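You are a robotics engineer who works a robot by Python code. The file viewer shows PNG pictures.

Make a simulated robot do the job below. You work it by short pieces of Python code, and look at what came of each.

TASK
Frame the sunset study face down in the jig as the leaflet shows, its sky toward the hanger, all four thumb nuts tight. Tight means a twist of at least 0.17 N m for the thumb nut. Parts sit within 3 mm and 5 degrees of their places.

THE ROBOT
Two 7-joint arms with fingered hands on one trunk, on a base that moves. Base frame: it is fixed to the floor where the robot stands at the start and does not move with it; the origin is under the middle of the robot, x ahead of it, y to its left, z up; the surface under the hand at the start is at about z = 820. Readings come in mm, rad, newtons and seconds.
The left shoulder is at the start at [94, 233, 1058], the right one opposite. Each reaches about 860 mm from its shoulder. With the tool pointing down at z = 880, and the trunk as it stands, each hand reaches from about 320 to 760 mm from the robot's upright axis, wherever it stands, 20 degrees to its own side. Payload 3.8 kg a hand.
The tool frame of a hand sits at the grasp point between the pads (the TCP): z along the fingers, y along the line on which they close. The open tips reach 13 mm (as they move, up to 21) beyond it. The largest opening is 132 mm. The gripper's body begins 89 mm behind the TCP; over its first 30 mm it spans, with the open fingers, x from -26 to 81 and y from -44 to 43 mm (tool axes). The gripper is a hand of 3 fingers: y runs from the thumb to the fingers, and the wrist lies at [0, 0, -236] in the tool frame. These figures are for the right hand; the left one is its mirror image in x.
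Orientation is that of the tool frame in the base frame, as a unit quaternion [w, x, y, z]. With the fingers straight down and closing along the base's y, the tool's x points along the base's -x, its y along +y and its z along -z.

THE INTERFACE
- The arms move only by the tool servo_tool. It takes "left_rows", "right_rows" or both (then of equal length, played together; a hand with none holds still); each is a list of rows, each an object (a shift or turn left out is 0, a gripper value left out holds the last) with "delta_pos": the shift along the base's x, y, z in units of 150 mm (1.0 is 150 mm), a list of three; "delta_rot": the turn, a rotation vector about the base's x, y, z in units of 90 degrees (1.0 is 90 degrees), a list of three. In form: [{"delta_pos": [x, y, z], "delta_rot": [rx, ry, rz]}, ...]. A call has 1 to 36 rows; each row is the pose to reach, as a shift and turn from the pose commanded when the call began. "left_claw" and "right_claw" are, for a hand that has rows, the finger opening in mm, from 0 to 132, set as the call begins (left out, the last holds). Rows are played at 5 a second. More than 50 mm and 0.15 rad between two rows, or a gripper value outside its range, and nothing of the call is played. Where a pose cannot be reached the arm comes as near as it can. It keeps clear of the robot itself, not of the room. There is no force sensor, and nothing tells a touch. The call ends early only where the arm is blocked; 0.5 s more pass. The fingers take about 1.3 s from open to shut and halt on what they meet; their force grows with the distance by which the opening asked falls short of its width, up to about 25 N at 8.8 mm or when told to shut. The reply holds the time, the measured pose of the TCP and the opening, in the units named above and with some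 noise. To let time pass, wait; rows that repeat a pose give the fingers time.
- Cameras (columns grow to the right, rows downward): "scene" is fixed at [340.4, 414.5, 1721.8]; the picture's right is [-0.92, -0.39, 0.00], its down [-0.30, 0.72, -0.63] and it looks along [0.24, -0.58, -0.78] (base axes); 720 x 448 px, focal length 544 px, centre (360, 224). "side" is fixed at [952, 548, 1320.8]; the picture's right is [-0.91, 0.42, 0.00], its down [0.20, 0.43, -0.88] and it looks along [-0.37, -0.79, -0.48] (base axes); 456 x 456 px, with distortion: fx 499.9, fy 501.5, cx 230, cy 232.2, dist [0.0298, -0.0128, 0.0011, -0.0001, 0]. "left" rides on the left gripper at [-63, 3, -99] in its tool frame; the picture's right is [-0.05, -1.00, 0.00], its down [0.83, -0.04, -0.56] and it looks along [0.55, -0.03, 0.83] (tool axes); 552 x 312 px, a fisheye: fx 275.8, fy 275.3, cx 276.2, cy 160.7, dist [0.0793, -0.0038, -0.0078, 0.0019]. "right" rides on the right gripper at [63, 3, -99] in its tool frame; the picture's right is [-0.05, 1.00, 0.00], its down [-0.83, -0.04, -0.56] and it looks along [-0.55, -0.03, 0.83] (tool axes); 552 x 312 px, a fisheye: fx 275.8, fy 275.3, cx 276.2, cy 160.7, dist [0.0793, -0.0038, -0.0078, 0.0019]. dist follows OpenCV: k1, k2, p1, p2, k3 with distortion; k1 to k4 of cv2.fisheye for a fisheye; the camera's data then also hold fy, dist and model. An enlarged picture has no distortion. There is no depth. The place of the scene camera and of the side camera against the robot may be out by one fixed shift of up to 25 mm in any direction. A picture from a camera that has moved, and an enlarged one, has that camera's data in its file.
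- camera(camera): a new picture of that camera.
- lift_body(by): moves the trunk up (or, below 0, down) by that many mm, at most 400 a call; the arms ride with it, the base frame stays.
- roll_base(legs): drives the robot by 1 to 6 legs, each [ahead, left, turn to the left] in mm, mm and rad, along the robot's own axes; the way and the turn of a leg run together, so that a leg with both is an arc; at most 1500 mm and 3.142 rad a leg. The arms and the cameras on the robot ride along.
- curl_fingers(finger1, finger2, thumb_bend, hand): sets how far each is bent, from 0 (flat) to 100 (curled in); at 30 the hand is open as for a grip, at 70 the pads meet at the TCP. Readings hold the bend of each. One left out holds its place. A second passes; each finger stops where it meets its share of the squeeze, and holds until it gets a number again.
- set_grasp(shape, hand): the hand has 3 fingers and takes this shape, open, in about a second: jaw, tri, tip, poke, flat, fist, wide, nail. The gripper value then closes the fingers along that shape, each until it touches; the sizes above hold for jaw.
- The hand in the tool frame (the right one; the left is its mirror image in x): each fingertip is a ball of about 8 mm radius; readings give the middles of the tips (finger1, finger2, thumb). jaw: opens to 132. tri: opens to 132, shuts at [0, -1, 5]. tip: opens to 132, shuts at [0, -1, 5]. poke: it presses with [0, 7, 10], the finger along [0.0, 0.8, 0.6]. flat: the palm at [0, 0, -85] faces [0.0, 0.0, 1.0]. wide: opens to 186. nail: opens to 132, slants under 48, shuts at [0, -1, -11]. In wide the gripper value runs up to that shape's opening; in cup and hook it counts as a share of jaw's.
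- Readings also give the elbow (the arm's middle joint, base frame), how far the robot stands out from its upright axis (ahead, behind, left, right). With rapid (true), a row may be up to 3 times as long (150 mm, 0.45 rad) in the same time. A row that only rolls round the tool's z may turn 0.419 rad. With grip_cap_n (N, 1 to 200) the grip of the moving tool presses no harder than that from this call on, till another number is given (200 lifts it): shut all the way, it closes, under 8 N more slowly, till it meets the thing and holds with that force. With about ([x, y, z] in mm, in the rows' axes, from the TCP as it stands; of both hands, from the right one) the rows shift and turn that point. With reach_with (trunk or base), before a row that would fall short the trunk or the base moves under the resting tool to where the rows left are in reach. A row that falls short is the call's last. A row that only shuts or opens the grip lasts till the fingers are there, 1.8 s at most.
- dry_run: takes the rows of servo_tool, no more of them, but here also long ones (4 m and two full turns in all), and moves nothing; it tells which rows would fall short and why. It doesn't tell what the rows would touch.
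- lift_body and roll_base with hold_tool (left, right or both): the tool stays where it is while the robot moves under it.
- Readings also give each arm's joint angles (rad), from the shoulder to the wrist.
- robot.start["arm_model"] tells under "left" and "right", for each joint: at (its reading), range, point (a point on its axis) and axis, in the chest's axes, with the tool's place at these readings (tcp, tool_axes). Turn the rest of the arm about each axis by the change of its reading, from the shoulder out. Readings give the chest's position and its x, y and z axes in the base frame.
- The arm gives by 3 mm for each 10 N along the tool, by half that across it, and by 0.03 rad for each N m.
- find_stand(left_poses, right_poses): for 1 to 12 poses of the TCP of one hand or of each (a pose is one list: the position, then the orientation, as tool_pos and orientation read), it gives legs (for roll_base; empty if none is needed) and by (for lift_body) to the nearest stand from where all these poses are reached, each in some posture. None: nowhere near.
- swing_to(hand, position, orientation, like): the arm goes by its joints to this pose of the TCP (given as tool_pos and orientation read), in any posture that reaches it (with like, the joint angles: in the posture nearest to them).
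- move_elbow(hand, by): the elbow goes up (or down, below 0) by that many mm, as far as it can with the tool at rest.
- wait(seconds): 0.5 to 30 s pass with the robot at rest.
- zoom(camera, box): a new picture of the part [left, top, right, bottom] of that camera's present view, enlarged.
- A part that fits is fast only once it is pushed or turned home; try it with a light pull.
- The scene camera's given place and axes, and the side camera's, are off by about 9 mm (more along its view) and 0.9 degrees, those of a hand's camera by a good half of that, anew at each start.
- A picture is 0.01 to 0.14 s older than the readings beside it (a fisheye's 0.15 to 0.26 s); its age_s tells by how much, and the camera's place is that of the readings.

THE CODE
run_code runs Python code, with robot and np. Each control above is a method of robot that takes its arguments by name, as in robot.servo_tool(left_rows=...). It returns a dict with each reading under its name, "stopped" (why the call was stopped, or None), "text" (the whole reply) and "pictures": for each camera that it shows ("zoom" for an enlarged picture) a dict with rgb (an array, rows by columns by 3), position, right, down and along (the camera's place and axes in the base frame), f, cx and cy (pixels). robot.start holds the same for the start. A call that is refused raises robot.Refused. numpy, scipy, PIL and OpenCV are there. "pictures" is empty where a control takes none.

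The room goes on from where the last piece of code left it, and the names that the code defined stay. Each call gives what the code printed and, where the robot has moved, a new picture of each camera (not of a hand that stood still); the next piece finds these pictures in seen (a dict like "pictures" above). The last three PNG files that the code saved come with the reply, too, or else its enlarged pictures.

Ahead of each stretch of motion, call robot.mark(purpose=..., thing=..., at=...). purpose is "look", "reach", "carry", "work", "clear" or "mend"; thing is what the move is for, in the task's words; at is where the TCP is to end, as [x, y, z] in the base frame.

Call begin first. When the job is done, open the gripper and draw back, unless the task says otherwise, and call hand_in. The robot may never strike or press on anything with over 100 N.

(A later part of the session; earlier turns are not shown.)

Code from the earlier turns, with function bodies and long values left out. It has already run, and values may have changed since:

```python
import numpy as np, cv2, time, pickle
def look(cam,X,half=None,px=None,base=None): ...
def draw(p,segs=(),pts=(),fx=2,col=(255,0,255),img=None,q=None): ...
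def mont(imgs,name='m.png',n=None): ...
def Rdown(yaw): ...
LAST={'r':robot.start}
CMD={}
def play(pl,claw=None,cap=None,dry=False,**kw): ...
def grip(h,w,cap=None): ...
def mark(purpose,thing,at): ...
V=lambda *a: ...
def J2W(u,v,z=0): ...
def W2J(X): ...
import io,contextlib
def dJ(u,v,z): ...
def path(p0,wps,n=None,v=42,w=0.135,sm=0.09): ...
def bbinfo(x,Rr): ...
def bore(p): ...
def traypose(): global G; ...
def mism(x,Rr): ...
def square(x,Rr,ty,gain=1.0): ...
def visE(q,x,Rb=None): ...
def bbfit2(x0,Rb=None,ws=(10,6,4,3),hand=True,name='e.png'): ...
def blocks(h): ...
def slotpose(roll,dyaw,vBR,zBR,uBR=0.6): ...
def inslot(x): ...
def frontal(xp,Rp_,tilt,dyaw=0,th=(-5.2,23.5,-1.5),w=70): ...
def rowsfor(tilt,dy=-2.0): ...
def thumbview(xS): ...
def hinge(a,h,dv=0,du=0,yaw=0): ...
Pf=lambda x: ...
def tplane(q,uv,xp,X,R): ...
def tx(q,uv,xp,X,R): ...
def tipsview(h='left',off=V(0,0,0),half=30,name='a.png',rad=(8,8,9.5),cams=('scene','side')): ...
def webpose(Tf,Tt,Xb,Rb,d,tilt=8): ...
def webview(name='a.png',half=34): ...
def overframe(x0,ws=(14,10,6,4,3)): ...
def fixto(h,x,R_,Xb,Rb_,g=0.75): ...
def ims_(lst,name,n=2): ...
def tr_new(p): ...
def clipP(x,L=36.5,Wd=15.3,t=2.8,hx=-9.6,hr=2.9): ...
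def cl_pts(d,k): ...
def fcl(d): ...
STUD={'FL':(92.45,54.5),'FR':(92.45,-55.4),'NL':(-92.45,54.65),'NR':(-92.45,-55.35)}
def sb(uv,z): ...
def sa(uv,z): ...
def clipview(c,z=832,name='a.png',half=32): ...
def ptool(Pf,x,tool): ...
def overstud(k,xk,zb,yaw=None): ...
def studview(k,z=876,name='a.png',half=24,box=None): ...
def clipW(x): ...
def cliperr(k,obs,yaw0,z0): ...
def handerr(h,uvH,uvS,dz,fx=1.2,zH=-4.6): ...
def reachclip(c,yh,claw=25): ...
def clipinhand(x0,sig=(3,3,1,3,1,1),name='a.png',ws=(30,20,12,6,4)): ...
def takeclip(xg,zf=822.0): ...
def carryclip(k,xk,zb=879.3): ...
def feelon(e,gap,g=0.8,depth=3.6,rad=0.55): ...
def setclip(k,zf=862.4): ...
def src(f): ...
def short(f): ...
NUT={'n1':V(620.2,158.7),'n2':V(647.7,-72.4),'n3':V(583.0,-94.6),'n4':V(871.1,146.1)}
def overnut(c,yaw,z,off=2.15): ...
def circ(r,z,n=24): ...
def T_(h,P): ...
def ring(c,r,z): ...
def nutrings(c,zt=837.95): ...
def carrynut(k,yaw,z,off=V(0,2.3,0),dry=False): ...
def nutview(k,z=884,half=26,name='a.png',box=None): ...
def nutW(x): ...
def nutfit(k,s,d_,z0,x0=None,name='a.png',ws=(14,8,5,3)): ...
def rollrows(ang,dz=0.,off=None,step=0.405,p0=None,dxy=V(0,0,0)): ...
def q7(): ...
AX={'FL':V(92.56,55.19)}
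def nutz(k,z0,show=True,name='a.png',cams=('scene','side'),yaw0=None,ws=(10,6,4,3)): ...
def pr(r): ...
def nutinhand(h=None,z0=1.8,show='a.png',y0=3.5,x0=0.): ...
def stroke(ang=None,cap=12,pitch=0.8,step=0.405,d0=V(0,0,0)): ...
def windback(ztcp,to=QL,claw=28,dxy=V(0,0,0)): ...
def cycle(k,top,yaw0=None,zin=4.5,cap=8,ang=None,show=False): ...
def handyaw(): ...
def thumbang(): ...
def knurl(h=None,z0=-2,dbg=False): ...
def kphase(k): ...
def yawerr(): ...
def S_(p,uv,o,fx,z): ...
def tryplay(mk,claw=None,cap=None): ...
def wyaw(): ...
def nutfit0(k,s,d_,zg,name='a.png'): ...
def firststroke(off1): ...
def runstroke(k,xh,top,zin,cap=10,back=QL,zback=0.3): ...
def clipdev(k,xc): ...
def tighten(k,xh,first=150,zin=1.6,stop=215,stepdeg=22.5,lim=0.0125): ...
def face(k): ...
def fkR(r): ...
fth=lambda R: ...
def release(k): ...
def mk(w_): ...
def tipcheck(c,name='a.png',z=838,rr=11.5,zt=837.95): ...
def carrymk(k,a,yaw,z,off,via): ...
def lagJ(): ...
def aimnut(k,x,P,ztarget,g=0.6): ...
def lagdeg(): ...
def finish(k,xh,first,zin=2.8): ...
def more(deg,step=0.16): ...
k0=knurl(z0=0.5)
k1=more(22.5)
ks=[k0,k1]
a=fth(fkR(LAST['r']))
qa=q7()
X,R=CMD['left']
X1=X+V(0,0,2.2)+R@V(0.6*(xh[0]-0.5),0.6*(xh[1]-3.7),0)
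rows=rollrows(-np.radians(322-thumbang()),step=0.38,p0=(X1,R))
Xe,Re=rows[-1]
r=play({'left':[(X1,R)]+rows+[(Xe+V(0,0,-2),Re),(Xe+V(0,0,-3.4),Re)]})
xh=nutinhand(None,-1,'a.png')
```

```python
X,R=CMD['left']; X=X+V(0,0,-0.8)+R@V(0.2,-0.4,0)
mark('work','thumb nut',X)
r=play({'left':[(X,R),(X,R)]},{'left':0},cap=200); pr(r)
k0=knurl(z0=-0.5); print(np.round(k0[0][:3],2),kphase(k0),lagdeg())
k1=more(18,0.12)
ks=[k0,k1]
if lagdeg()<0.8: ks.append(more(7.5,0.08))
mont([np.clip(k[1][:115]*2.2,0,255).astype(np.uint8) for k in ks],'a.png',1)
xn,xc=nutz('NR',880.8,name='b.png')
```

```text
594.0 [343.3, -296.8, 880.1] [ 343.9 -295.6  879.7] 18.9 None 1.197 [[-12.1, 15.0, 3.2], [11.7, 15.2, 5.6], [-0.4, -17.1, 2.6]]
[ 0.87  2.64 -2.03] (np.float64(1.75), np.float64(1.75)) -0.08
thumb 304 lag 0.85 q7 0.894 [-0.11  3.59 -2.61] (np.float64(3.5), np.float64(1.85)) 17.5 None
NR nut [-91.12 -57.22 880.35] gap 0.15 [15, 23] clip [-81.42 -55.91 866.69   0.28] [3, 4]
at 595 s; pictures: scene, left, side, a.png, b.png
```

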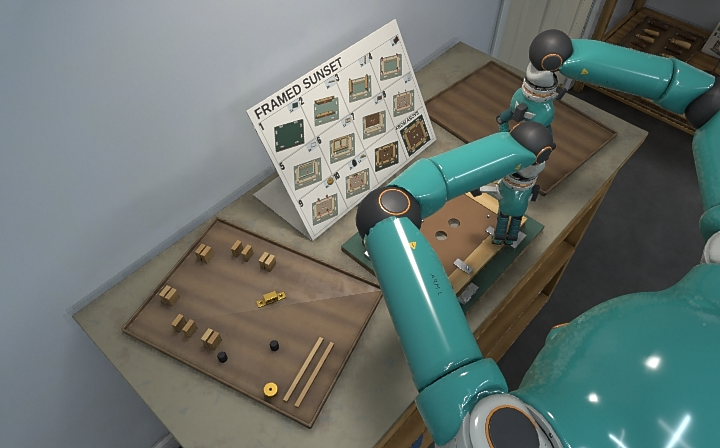

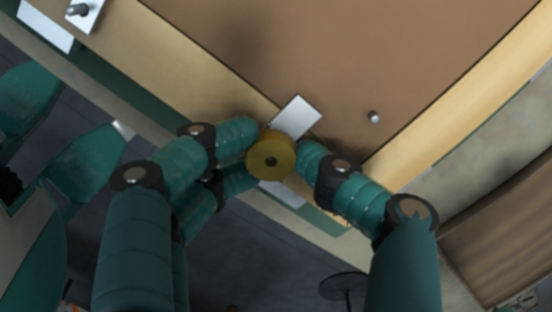

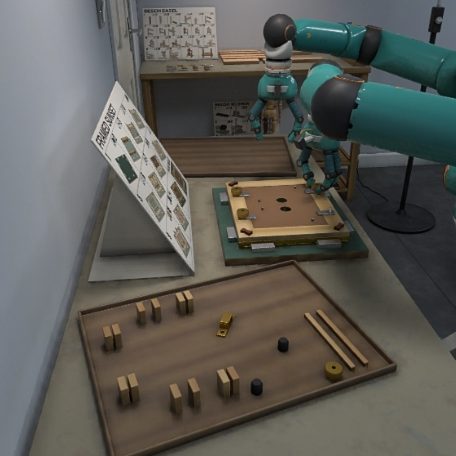

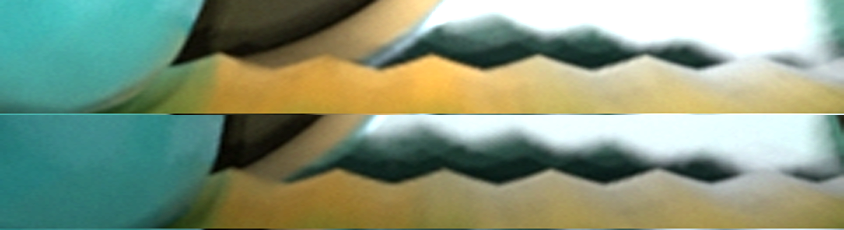

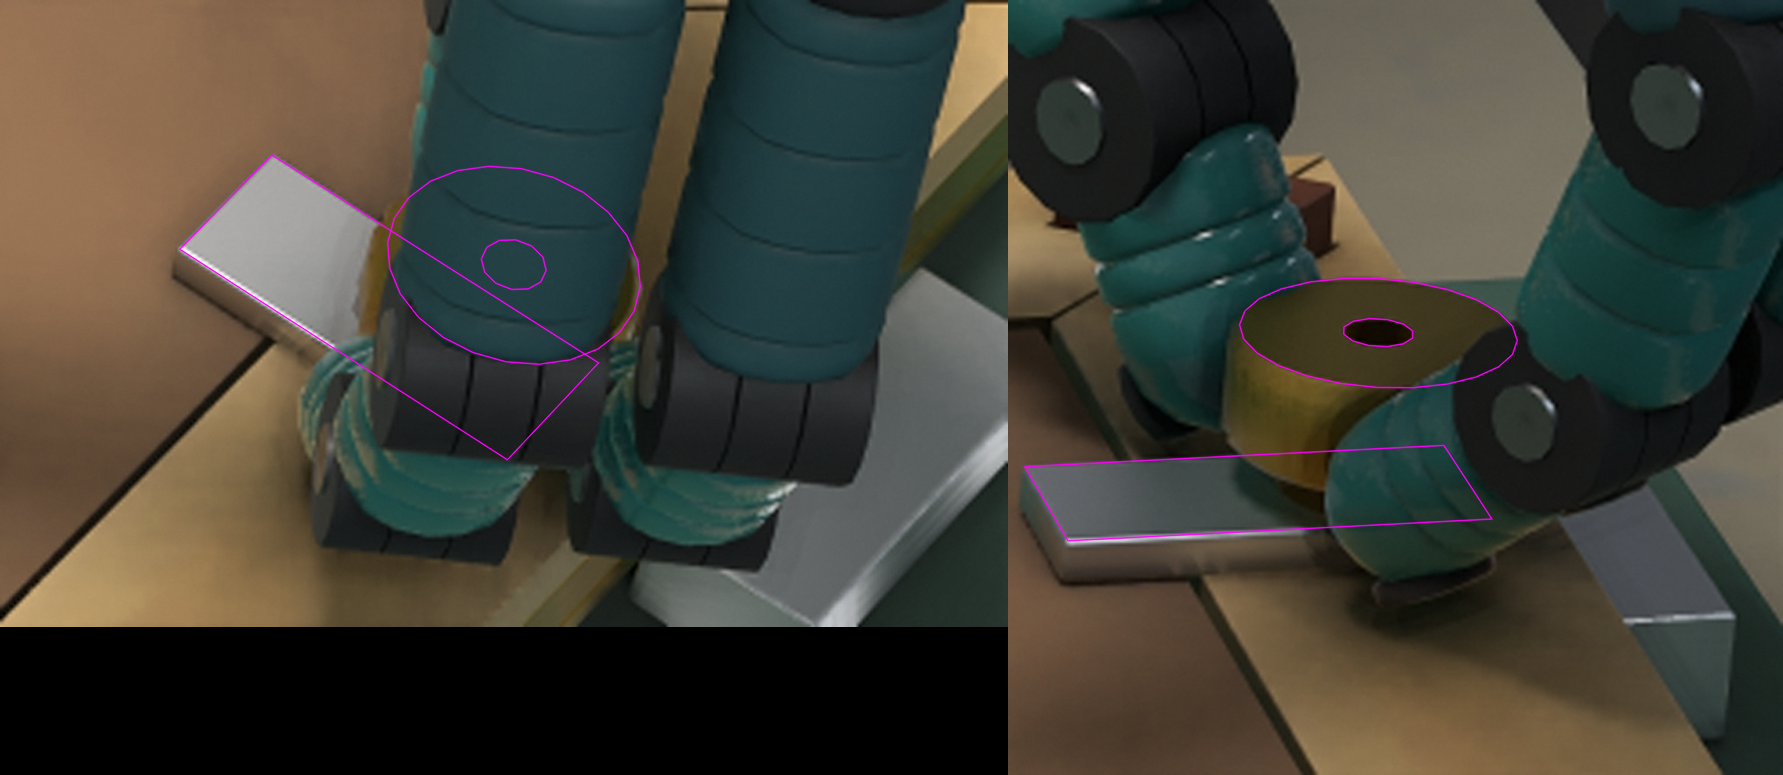

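```python
xn,xc=release('NR')
```

```text
spring-back deg 0.52 -> Nm 0.3 rest lag 0.33
[-1.42 -1.15  1.51] (np.float64(12.5), np.float64(1.11))
NR nut [-90.61 -56.68 880.57] gap 0.37 [10, 25] clip [-81.13 -55.79 866.64  -0.12] [3, 4]
at 596 s; pictures: scene, left, side, b.png
```

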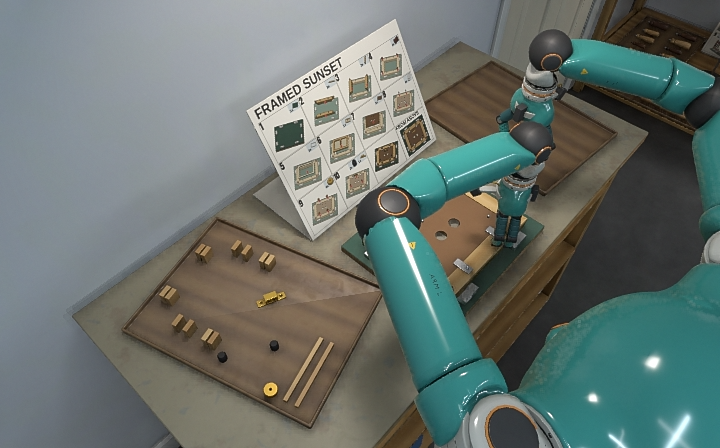

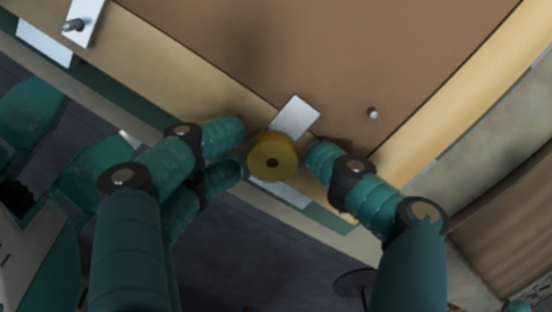

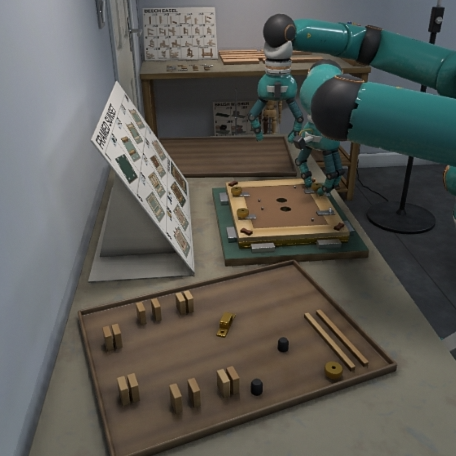

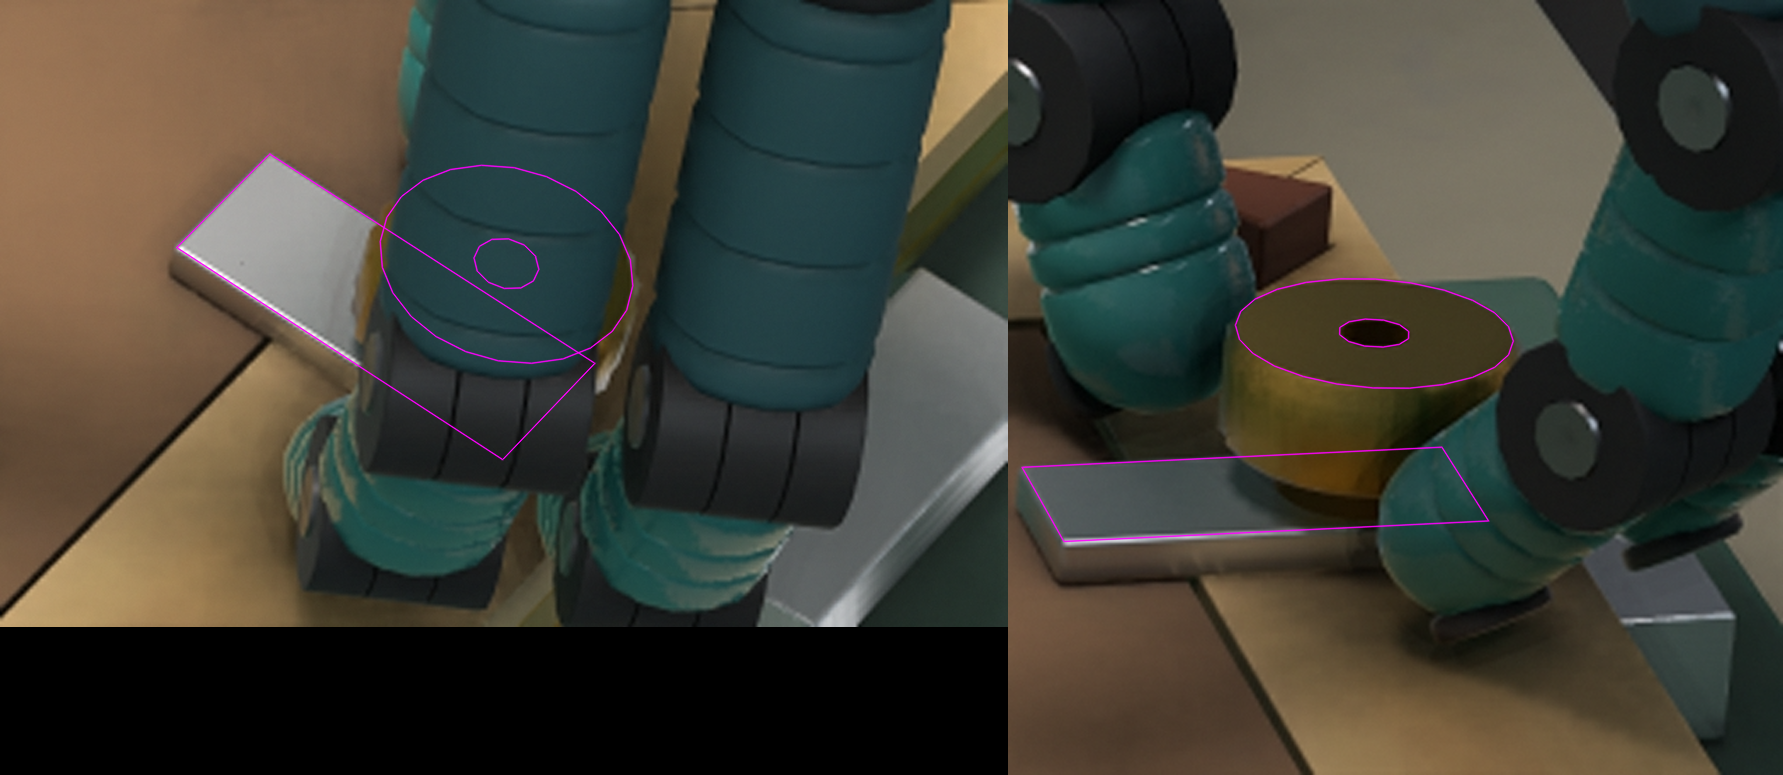

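```python
X,R=CMD['left']
G=overnut(NUT['n1']+V(0.5,-1.2),93,853)
def mk(w_):
    S=(X+V(0,0,7),R)
    return [S]+path(S,[(X+V(0,0,26),R),(X+dJ(10,38,46),Rdown(22)),(G[0]+V(-16,-30,48),Rdown(86)),(G[0]+V(0,0,16),G[1]),G],w=0.135,v=42)
mark('reach','thumb nut',G[0]-V(0,0,12))
r=tryplay(mk,claw=27); pr(r)
s,d_,tw=tipcheck(NUT['n1'])
xh=nutinhand(None,15,'b.png')
```

```text
rows 17 w 0.3
600.2 [620.6, 158.7, 852.5] [622.8 157.6 853. ] 26.3 None 1.293 [[-12.2, 20.5, 5.0], [12.0, 20.3, 5.1], [-0.5, -22.6, 3.9]]
[[599.5 169.8 847.5]
 [600.9 145.7 847.5]
 [643.1 160.3 848.5]]
in hand [ 1.74  1.94 18.56]
at 600 s; pictures: scene, left, side, a.png, b.png
```

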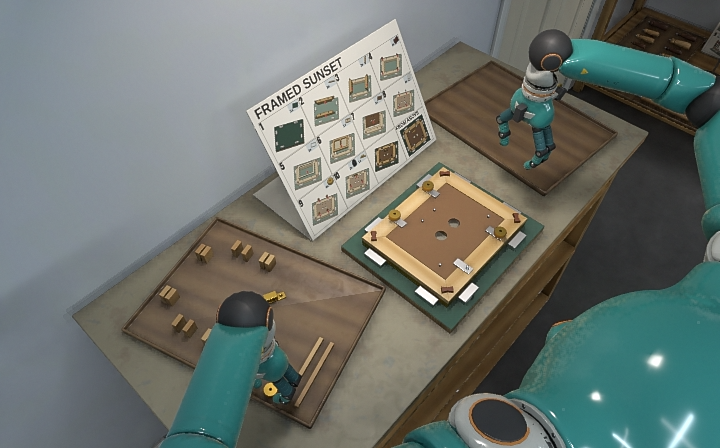

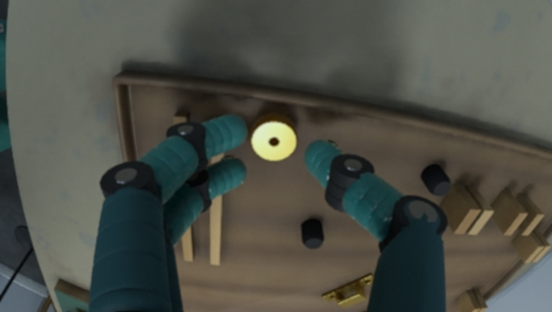

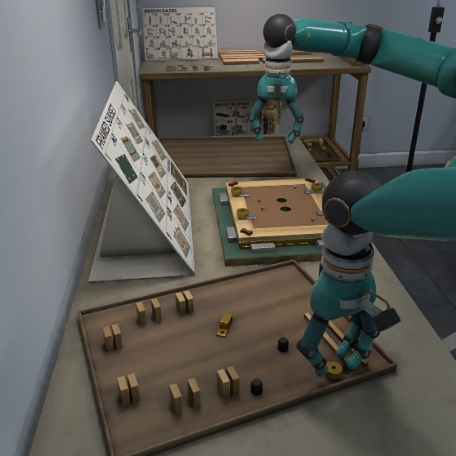

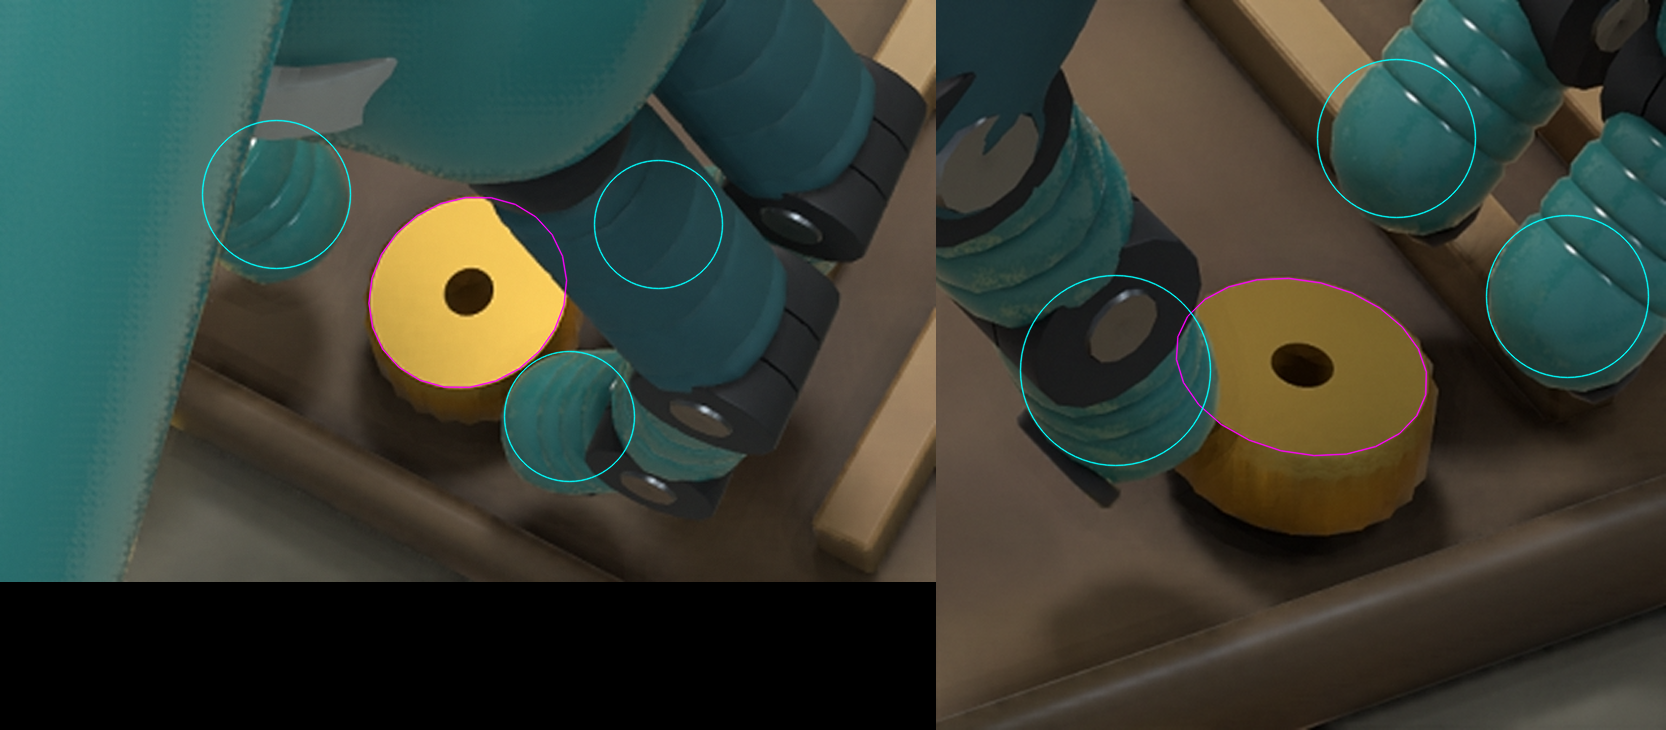

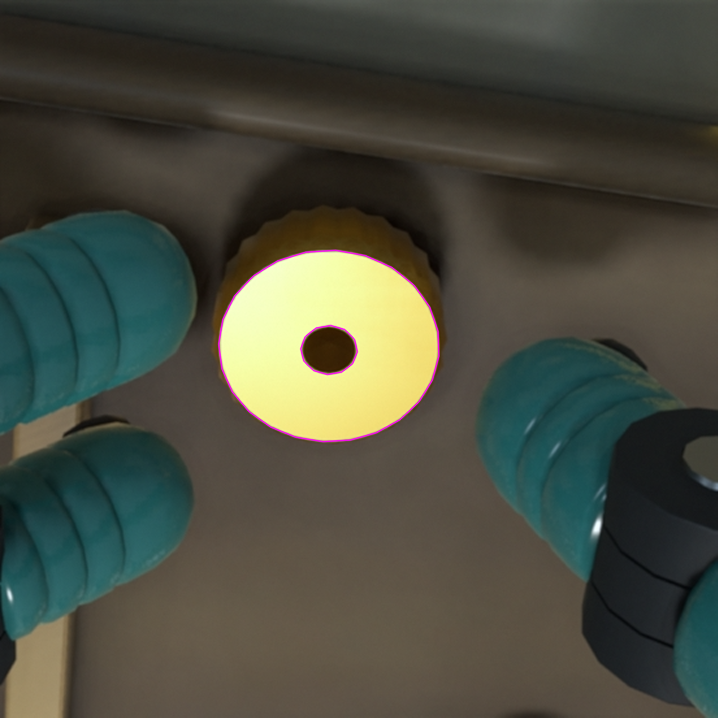

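```python
X,R=CMD['left']
d=V(0.7,-1.1,0)
r=play({'left':[(V(X[0]+d[0],X[1]+d[1],z_),R) for z_ in (848.5,843.8,840.9)]}); pr(r)
r=play({'left':[CMD['left']]*2},{'left':0},cap=12); pr(r)
xh=nutinhand(None,1,'a.png')
s=look('scene',V(*NUT['n1'],836),half=42); d_=look('side',V(*NUT['n1'],836),half=42)
mont([s['rgb'],d_['rgb']],'b.png',2)
s=look('scene',J2W(*STUD['NL'],872),half=20); c=J2W(-91,53.5,0)
mont([draw(s,ring(c,2.5,875)+ring(c,2.5,866.4),fx=1.2)],'c.png',1)
```

```text
601.2 [622.8, 156.0, 840.1] [623.5 156.5 840.9] 26.3 None 1.304 [[-12.2, 20.5, 5.0], [12.0, 20.3, 5.1], [-0.5, -22.6, 3.9]]
602.6 [622.8, 156.0, 840.1] [623.5 156.5 840.9] 15.2 None 1.304 [[-11.6, 15.6, 5.1], [12.4, 14.6, 4.9], [-0.5, -17.3, 3.9]]
in hand [-0.01  2.92  1.05]
at 603 s; pictures: scene, left, side, a.png, b.png, c.png
```

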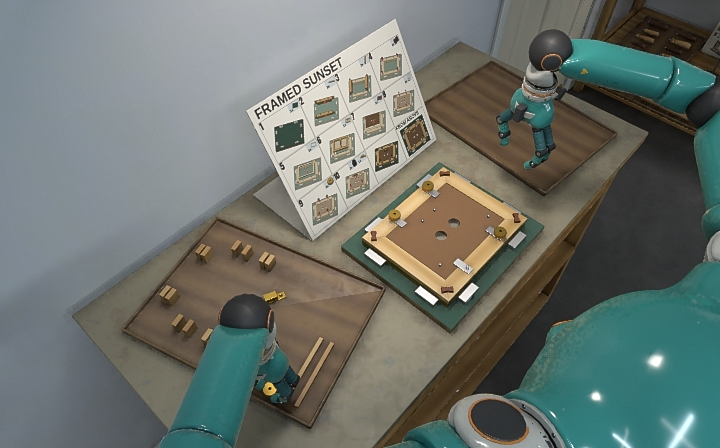

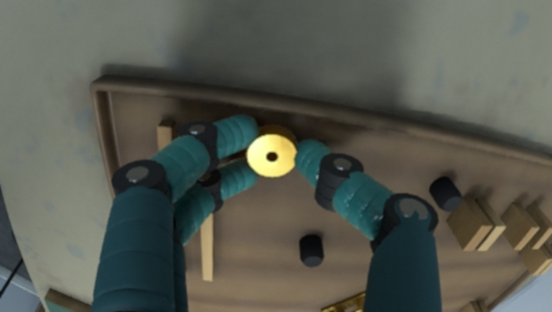

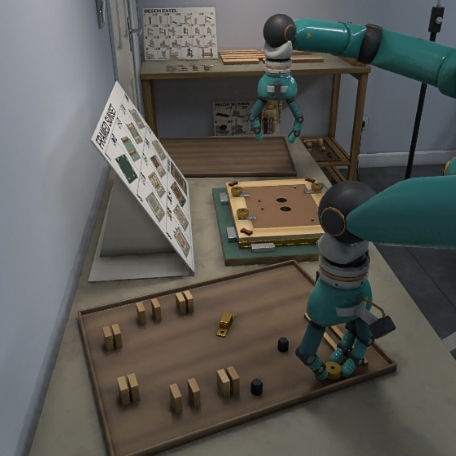

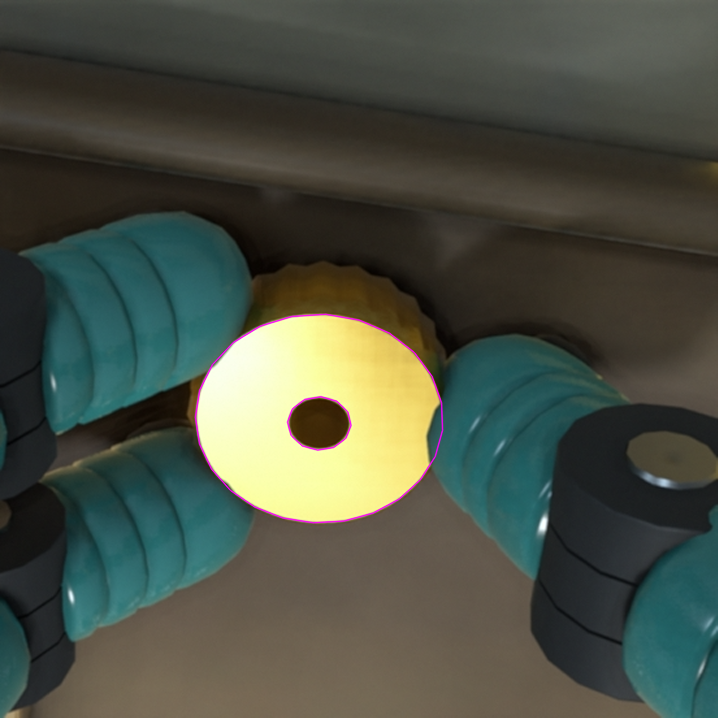

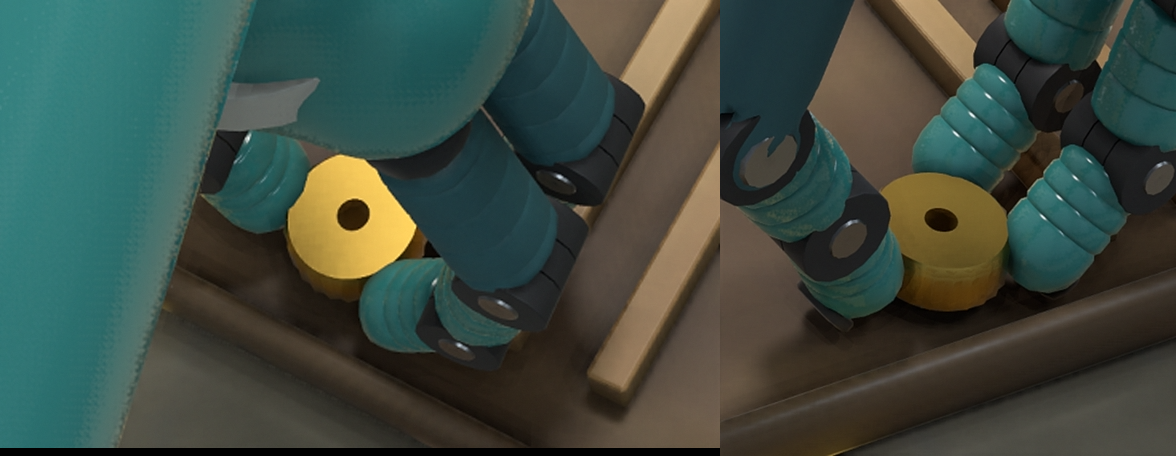

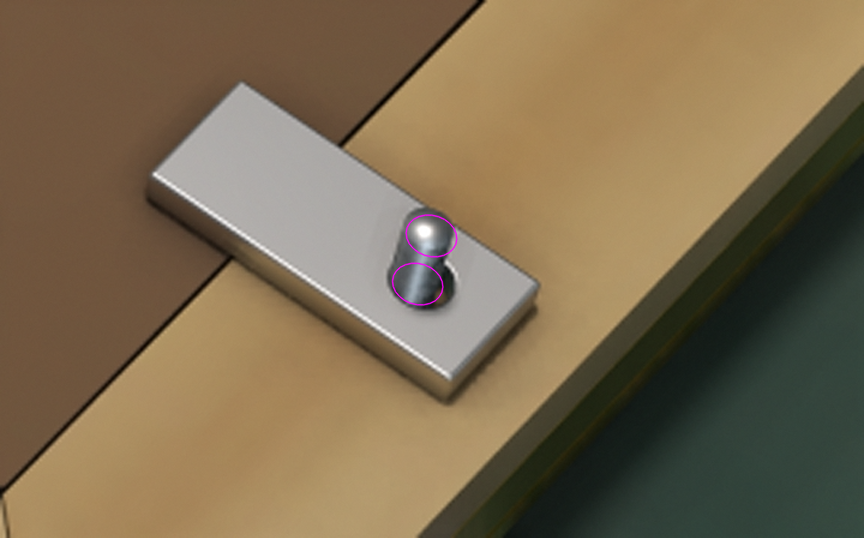

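```python
AX['NL']=V(-90.65,53.55)
X,R=CMD['left']
via=[(X+V(-18,-32,76),Rdown(90)),(J2W(-84,80,922),Rdown(78))]
rows,T=carrymk('NL',AX['NL'],76,898.0,V(0.3,1.4,0),via)
with contextlib.redirect_stdout(io.StringIO()): rr=play({'left':rows},dry=True)
print(len(rows),rr['text'][:100])
mark('carry','thumb nut',T[0]-V(0,0,13))
r=play({'left':rows}); pr(r)
h,s,d_=nutview('NL',name='b.png')
xh=nutinhand(h,1,None,x0=0)
x,P=nutfit('NL',s,d_,0,x0=np.r_[AX['NL']+lagJ()[:2],896+lagJ()[2],0,0,0],ws=(40,28,18,10,5,3))
print(W2J(P['B'])[:2]-AX['NL'],lagJ())
```

```text
17 every row is in reach
left fingertips at the last pose, as now bent (base frame): [[369.0, -175.0, 8
606.5 [382.9, -192.3, 898.2] [ 381.8 -190.3  898. ] 15.4 None 2.056 [[-11.6, 15.6, 5.1], [12.4, 14.6, 4.9], [-0.5, -17.3, 3.9]]
in hand [0.08 2.77 1.41]
fit [-89.4   54.87 895.55  -0.    -1.5   -0.82] sd [0.01 0.02 0.02 0.   0.08 0.11] n [33, 28] med 0.2
top-stud [3.05 0.22] bottom-stud [ 3.24 -0.14] bottom z 881.71
[1.44 0.96] [ 1.7  -1.47  0.2 ]
at 606 s; pictures: scene, left, side, b.png, a.png
```

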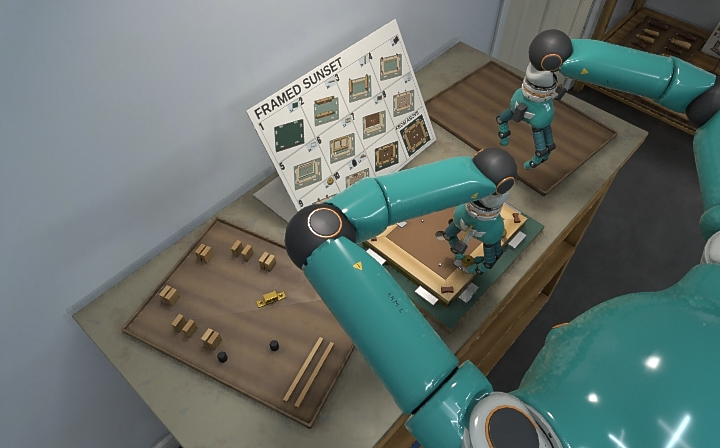

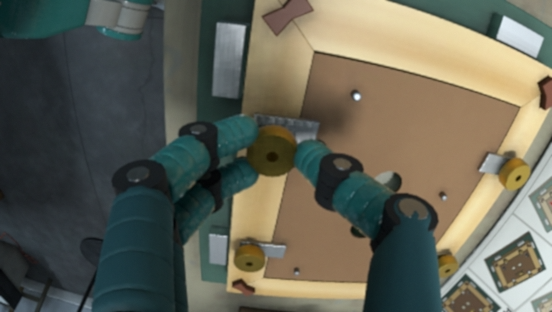

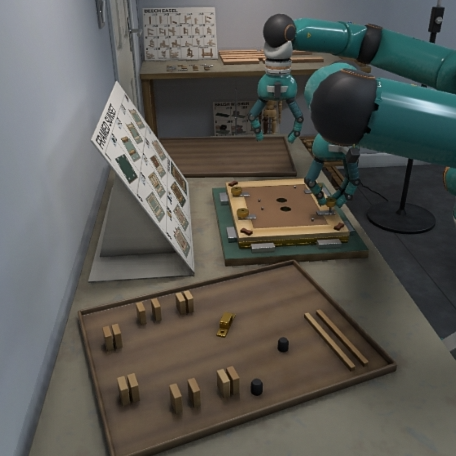

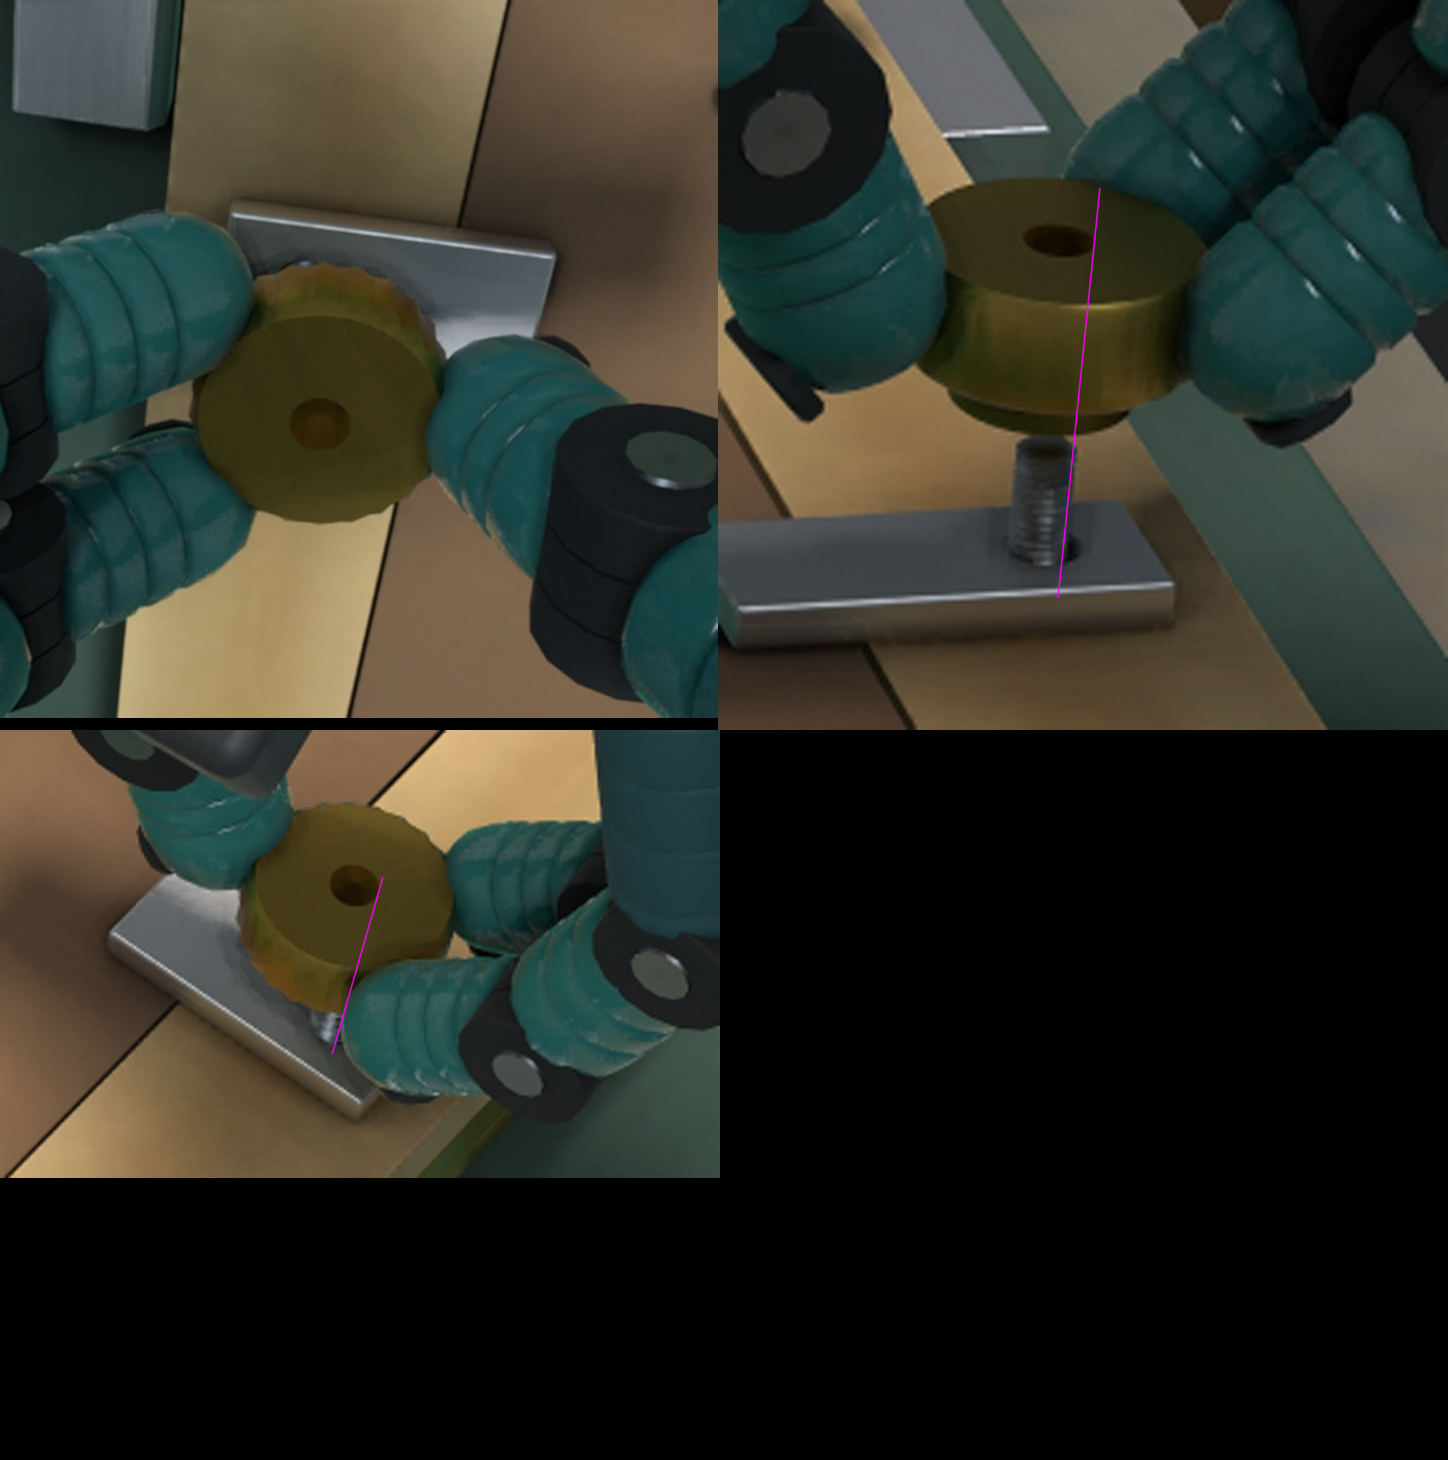

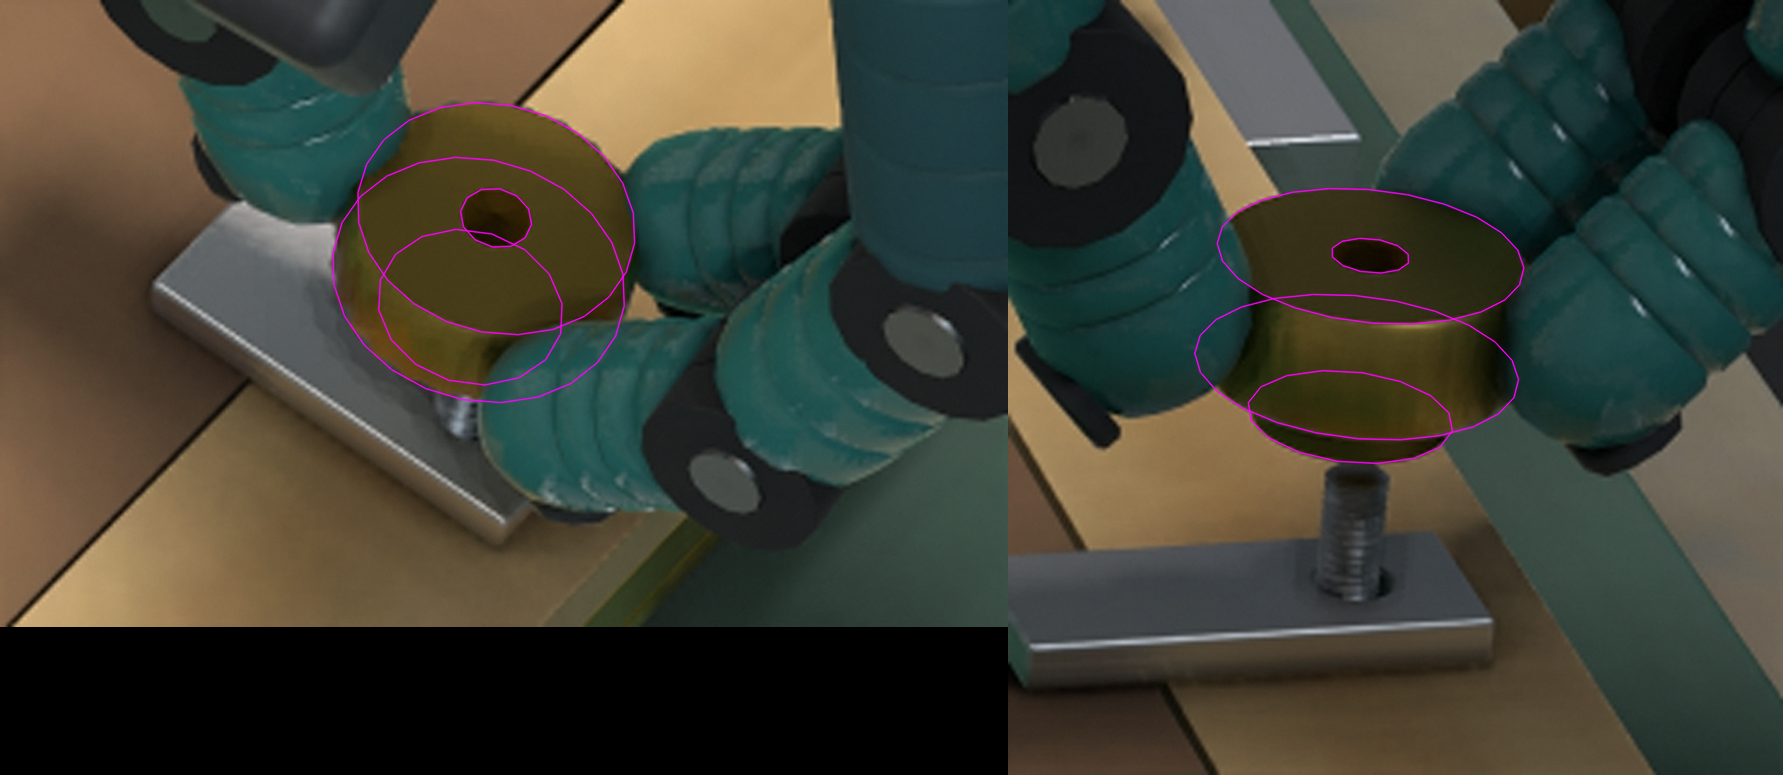

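```python
x,P=aimnut('NL',x,P,877.6,g=0.7)
```

```text
e [1.44 0.96] lag [ 1.7  -1.47  0.2 ] move [-0.26 -1.99] -3.97
607.3 [381.7, -192.6, 894.7] [ 380.9 -192.1  894. ] 15.4 None 2.059 [[-11.6, 15.6, 5.1], [12.4, 14.6, 4.9], [-0.5, -17.3, 3.9]]
fit [-90.62  52.93 892.08  -0.    -1.29  -0.88] sd [0.01 0.02 0.02 0.   0.08 0.12] n [34, 27] med 0.22
top-stud [ 1.83 -1.72] bottom-stud [ 2.04 -2.03] bottom z 878.24
e now [ 0.24 -0.93]
at 607 s; pictures: scene, left, side, b.png, a.png
```

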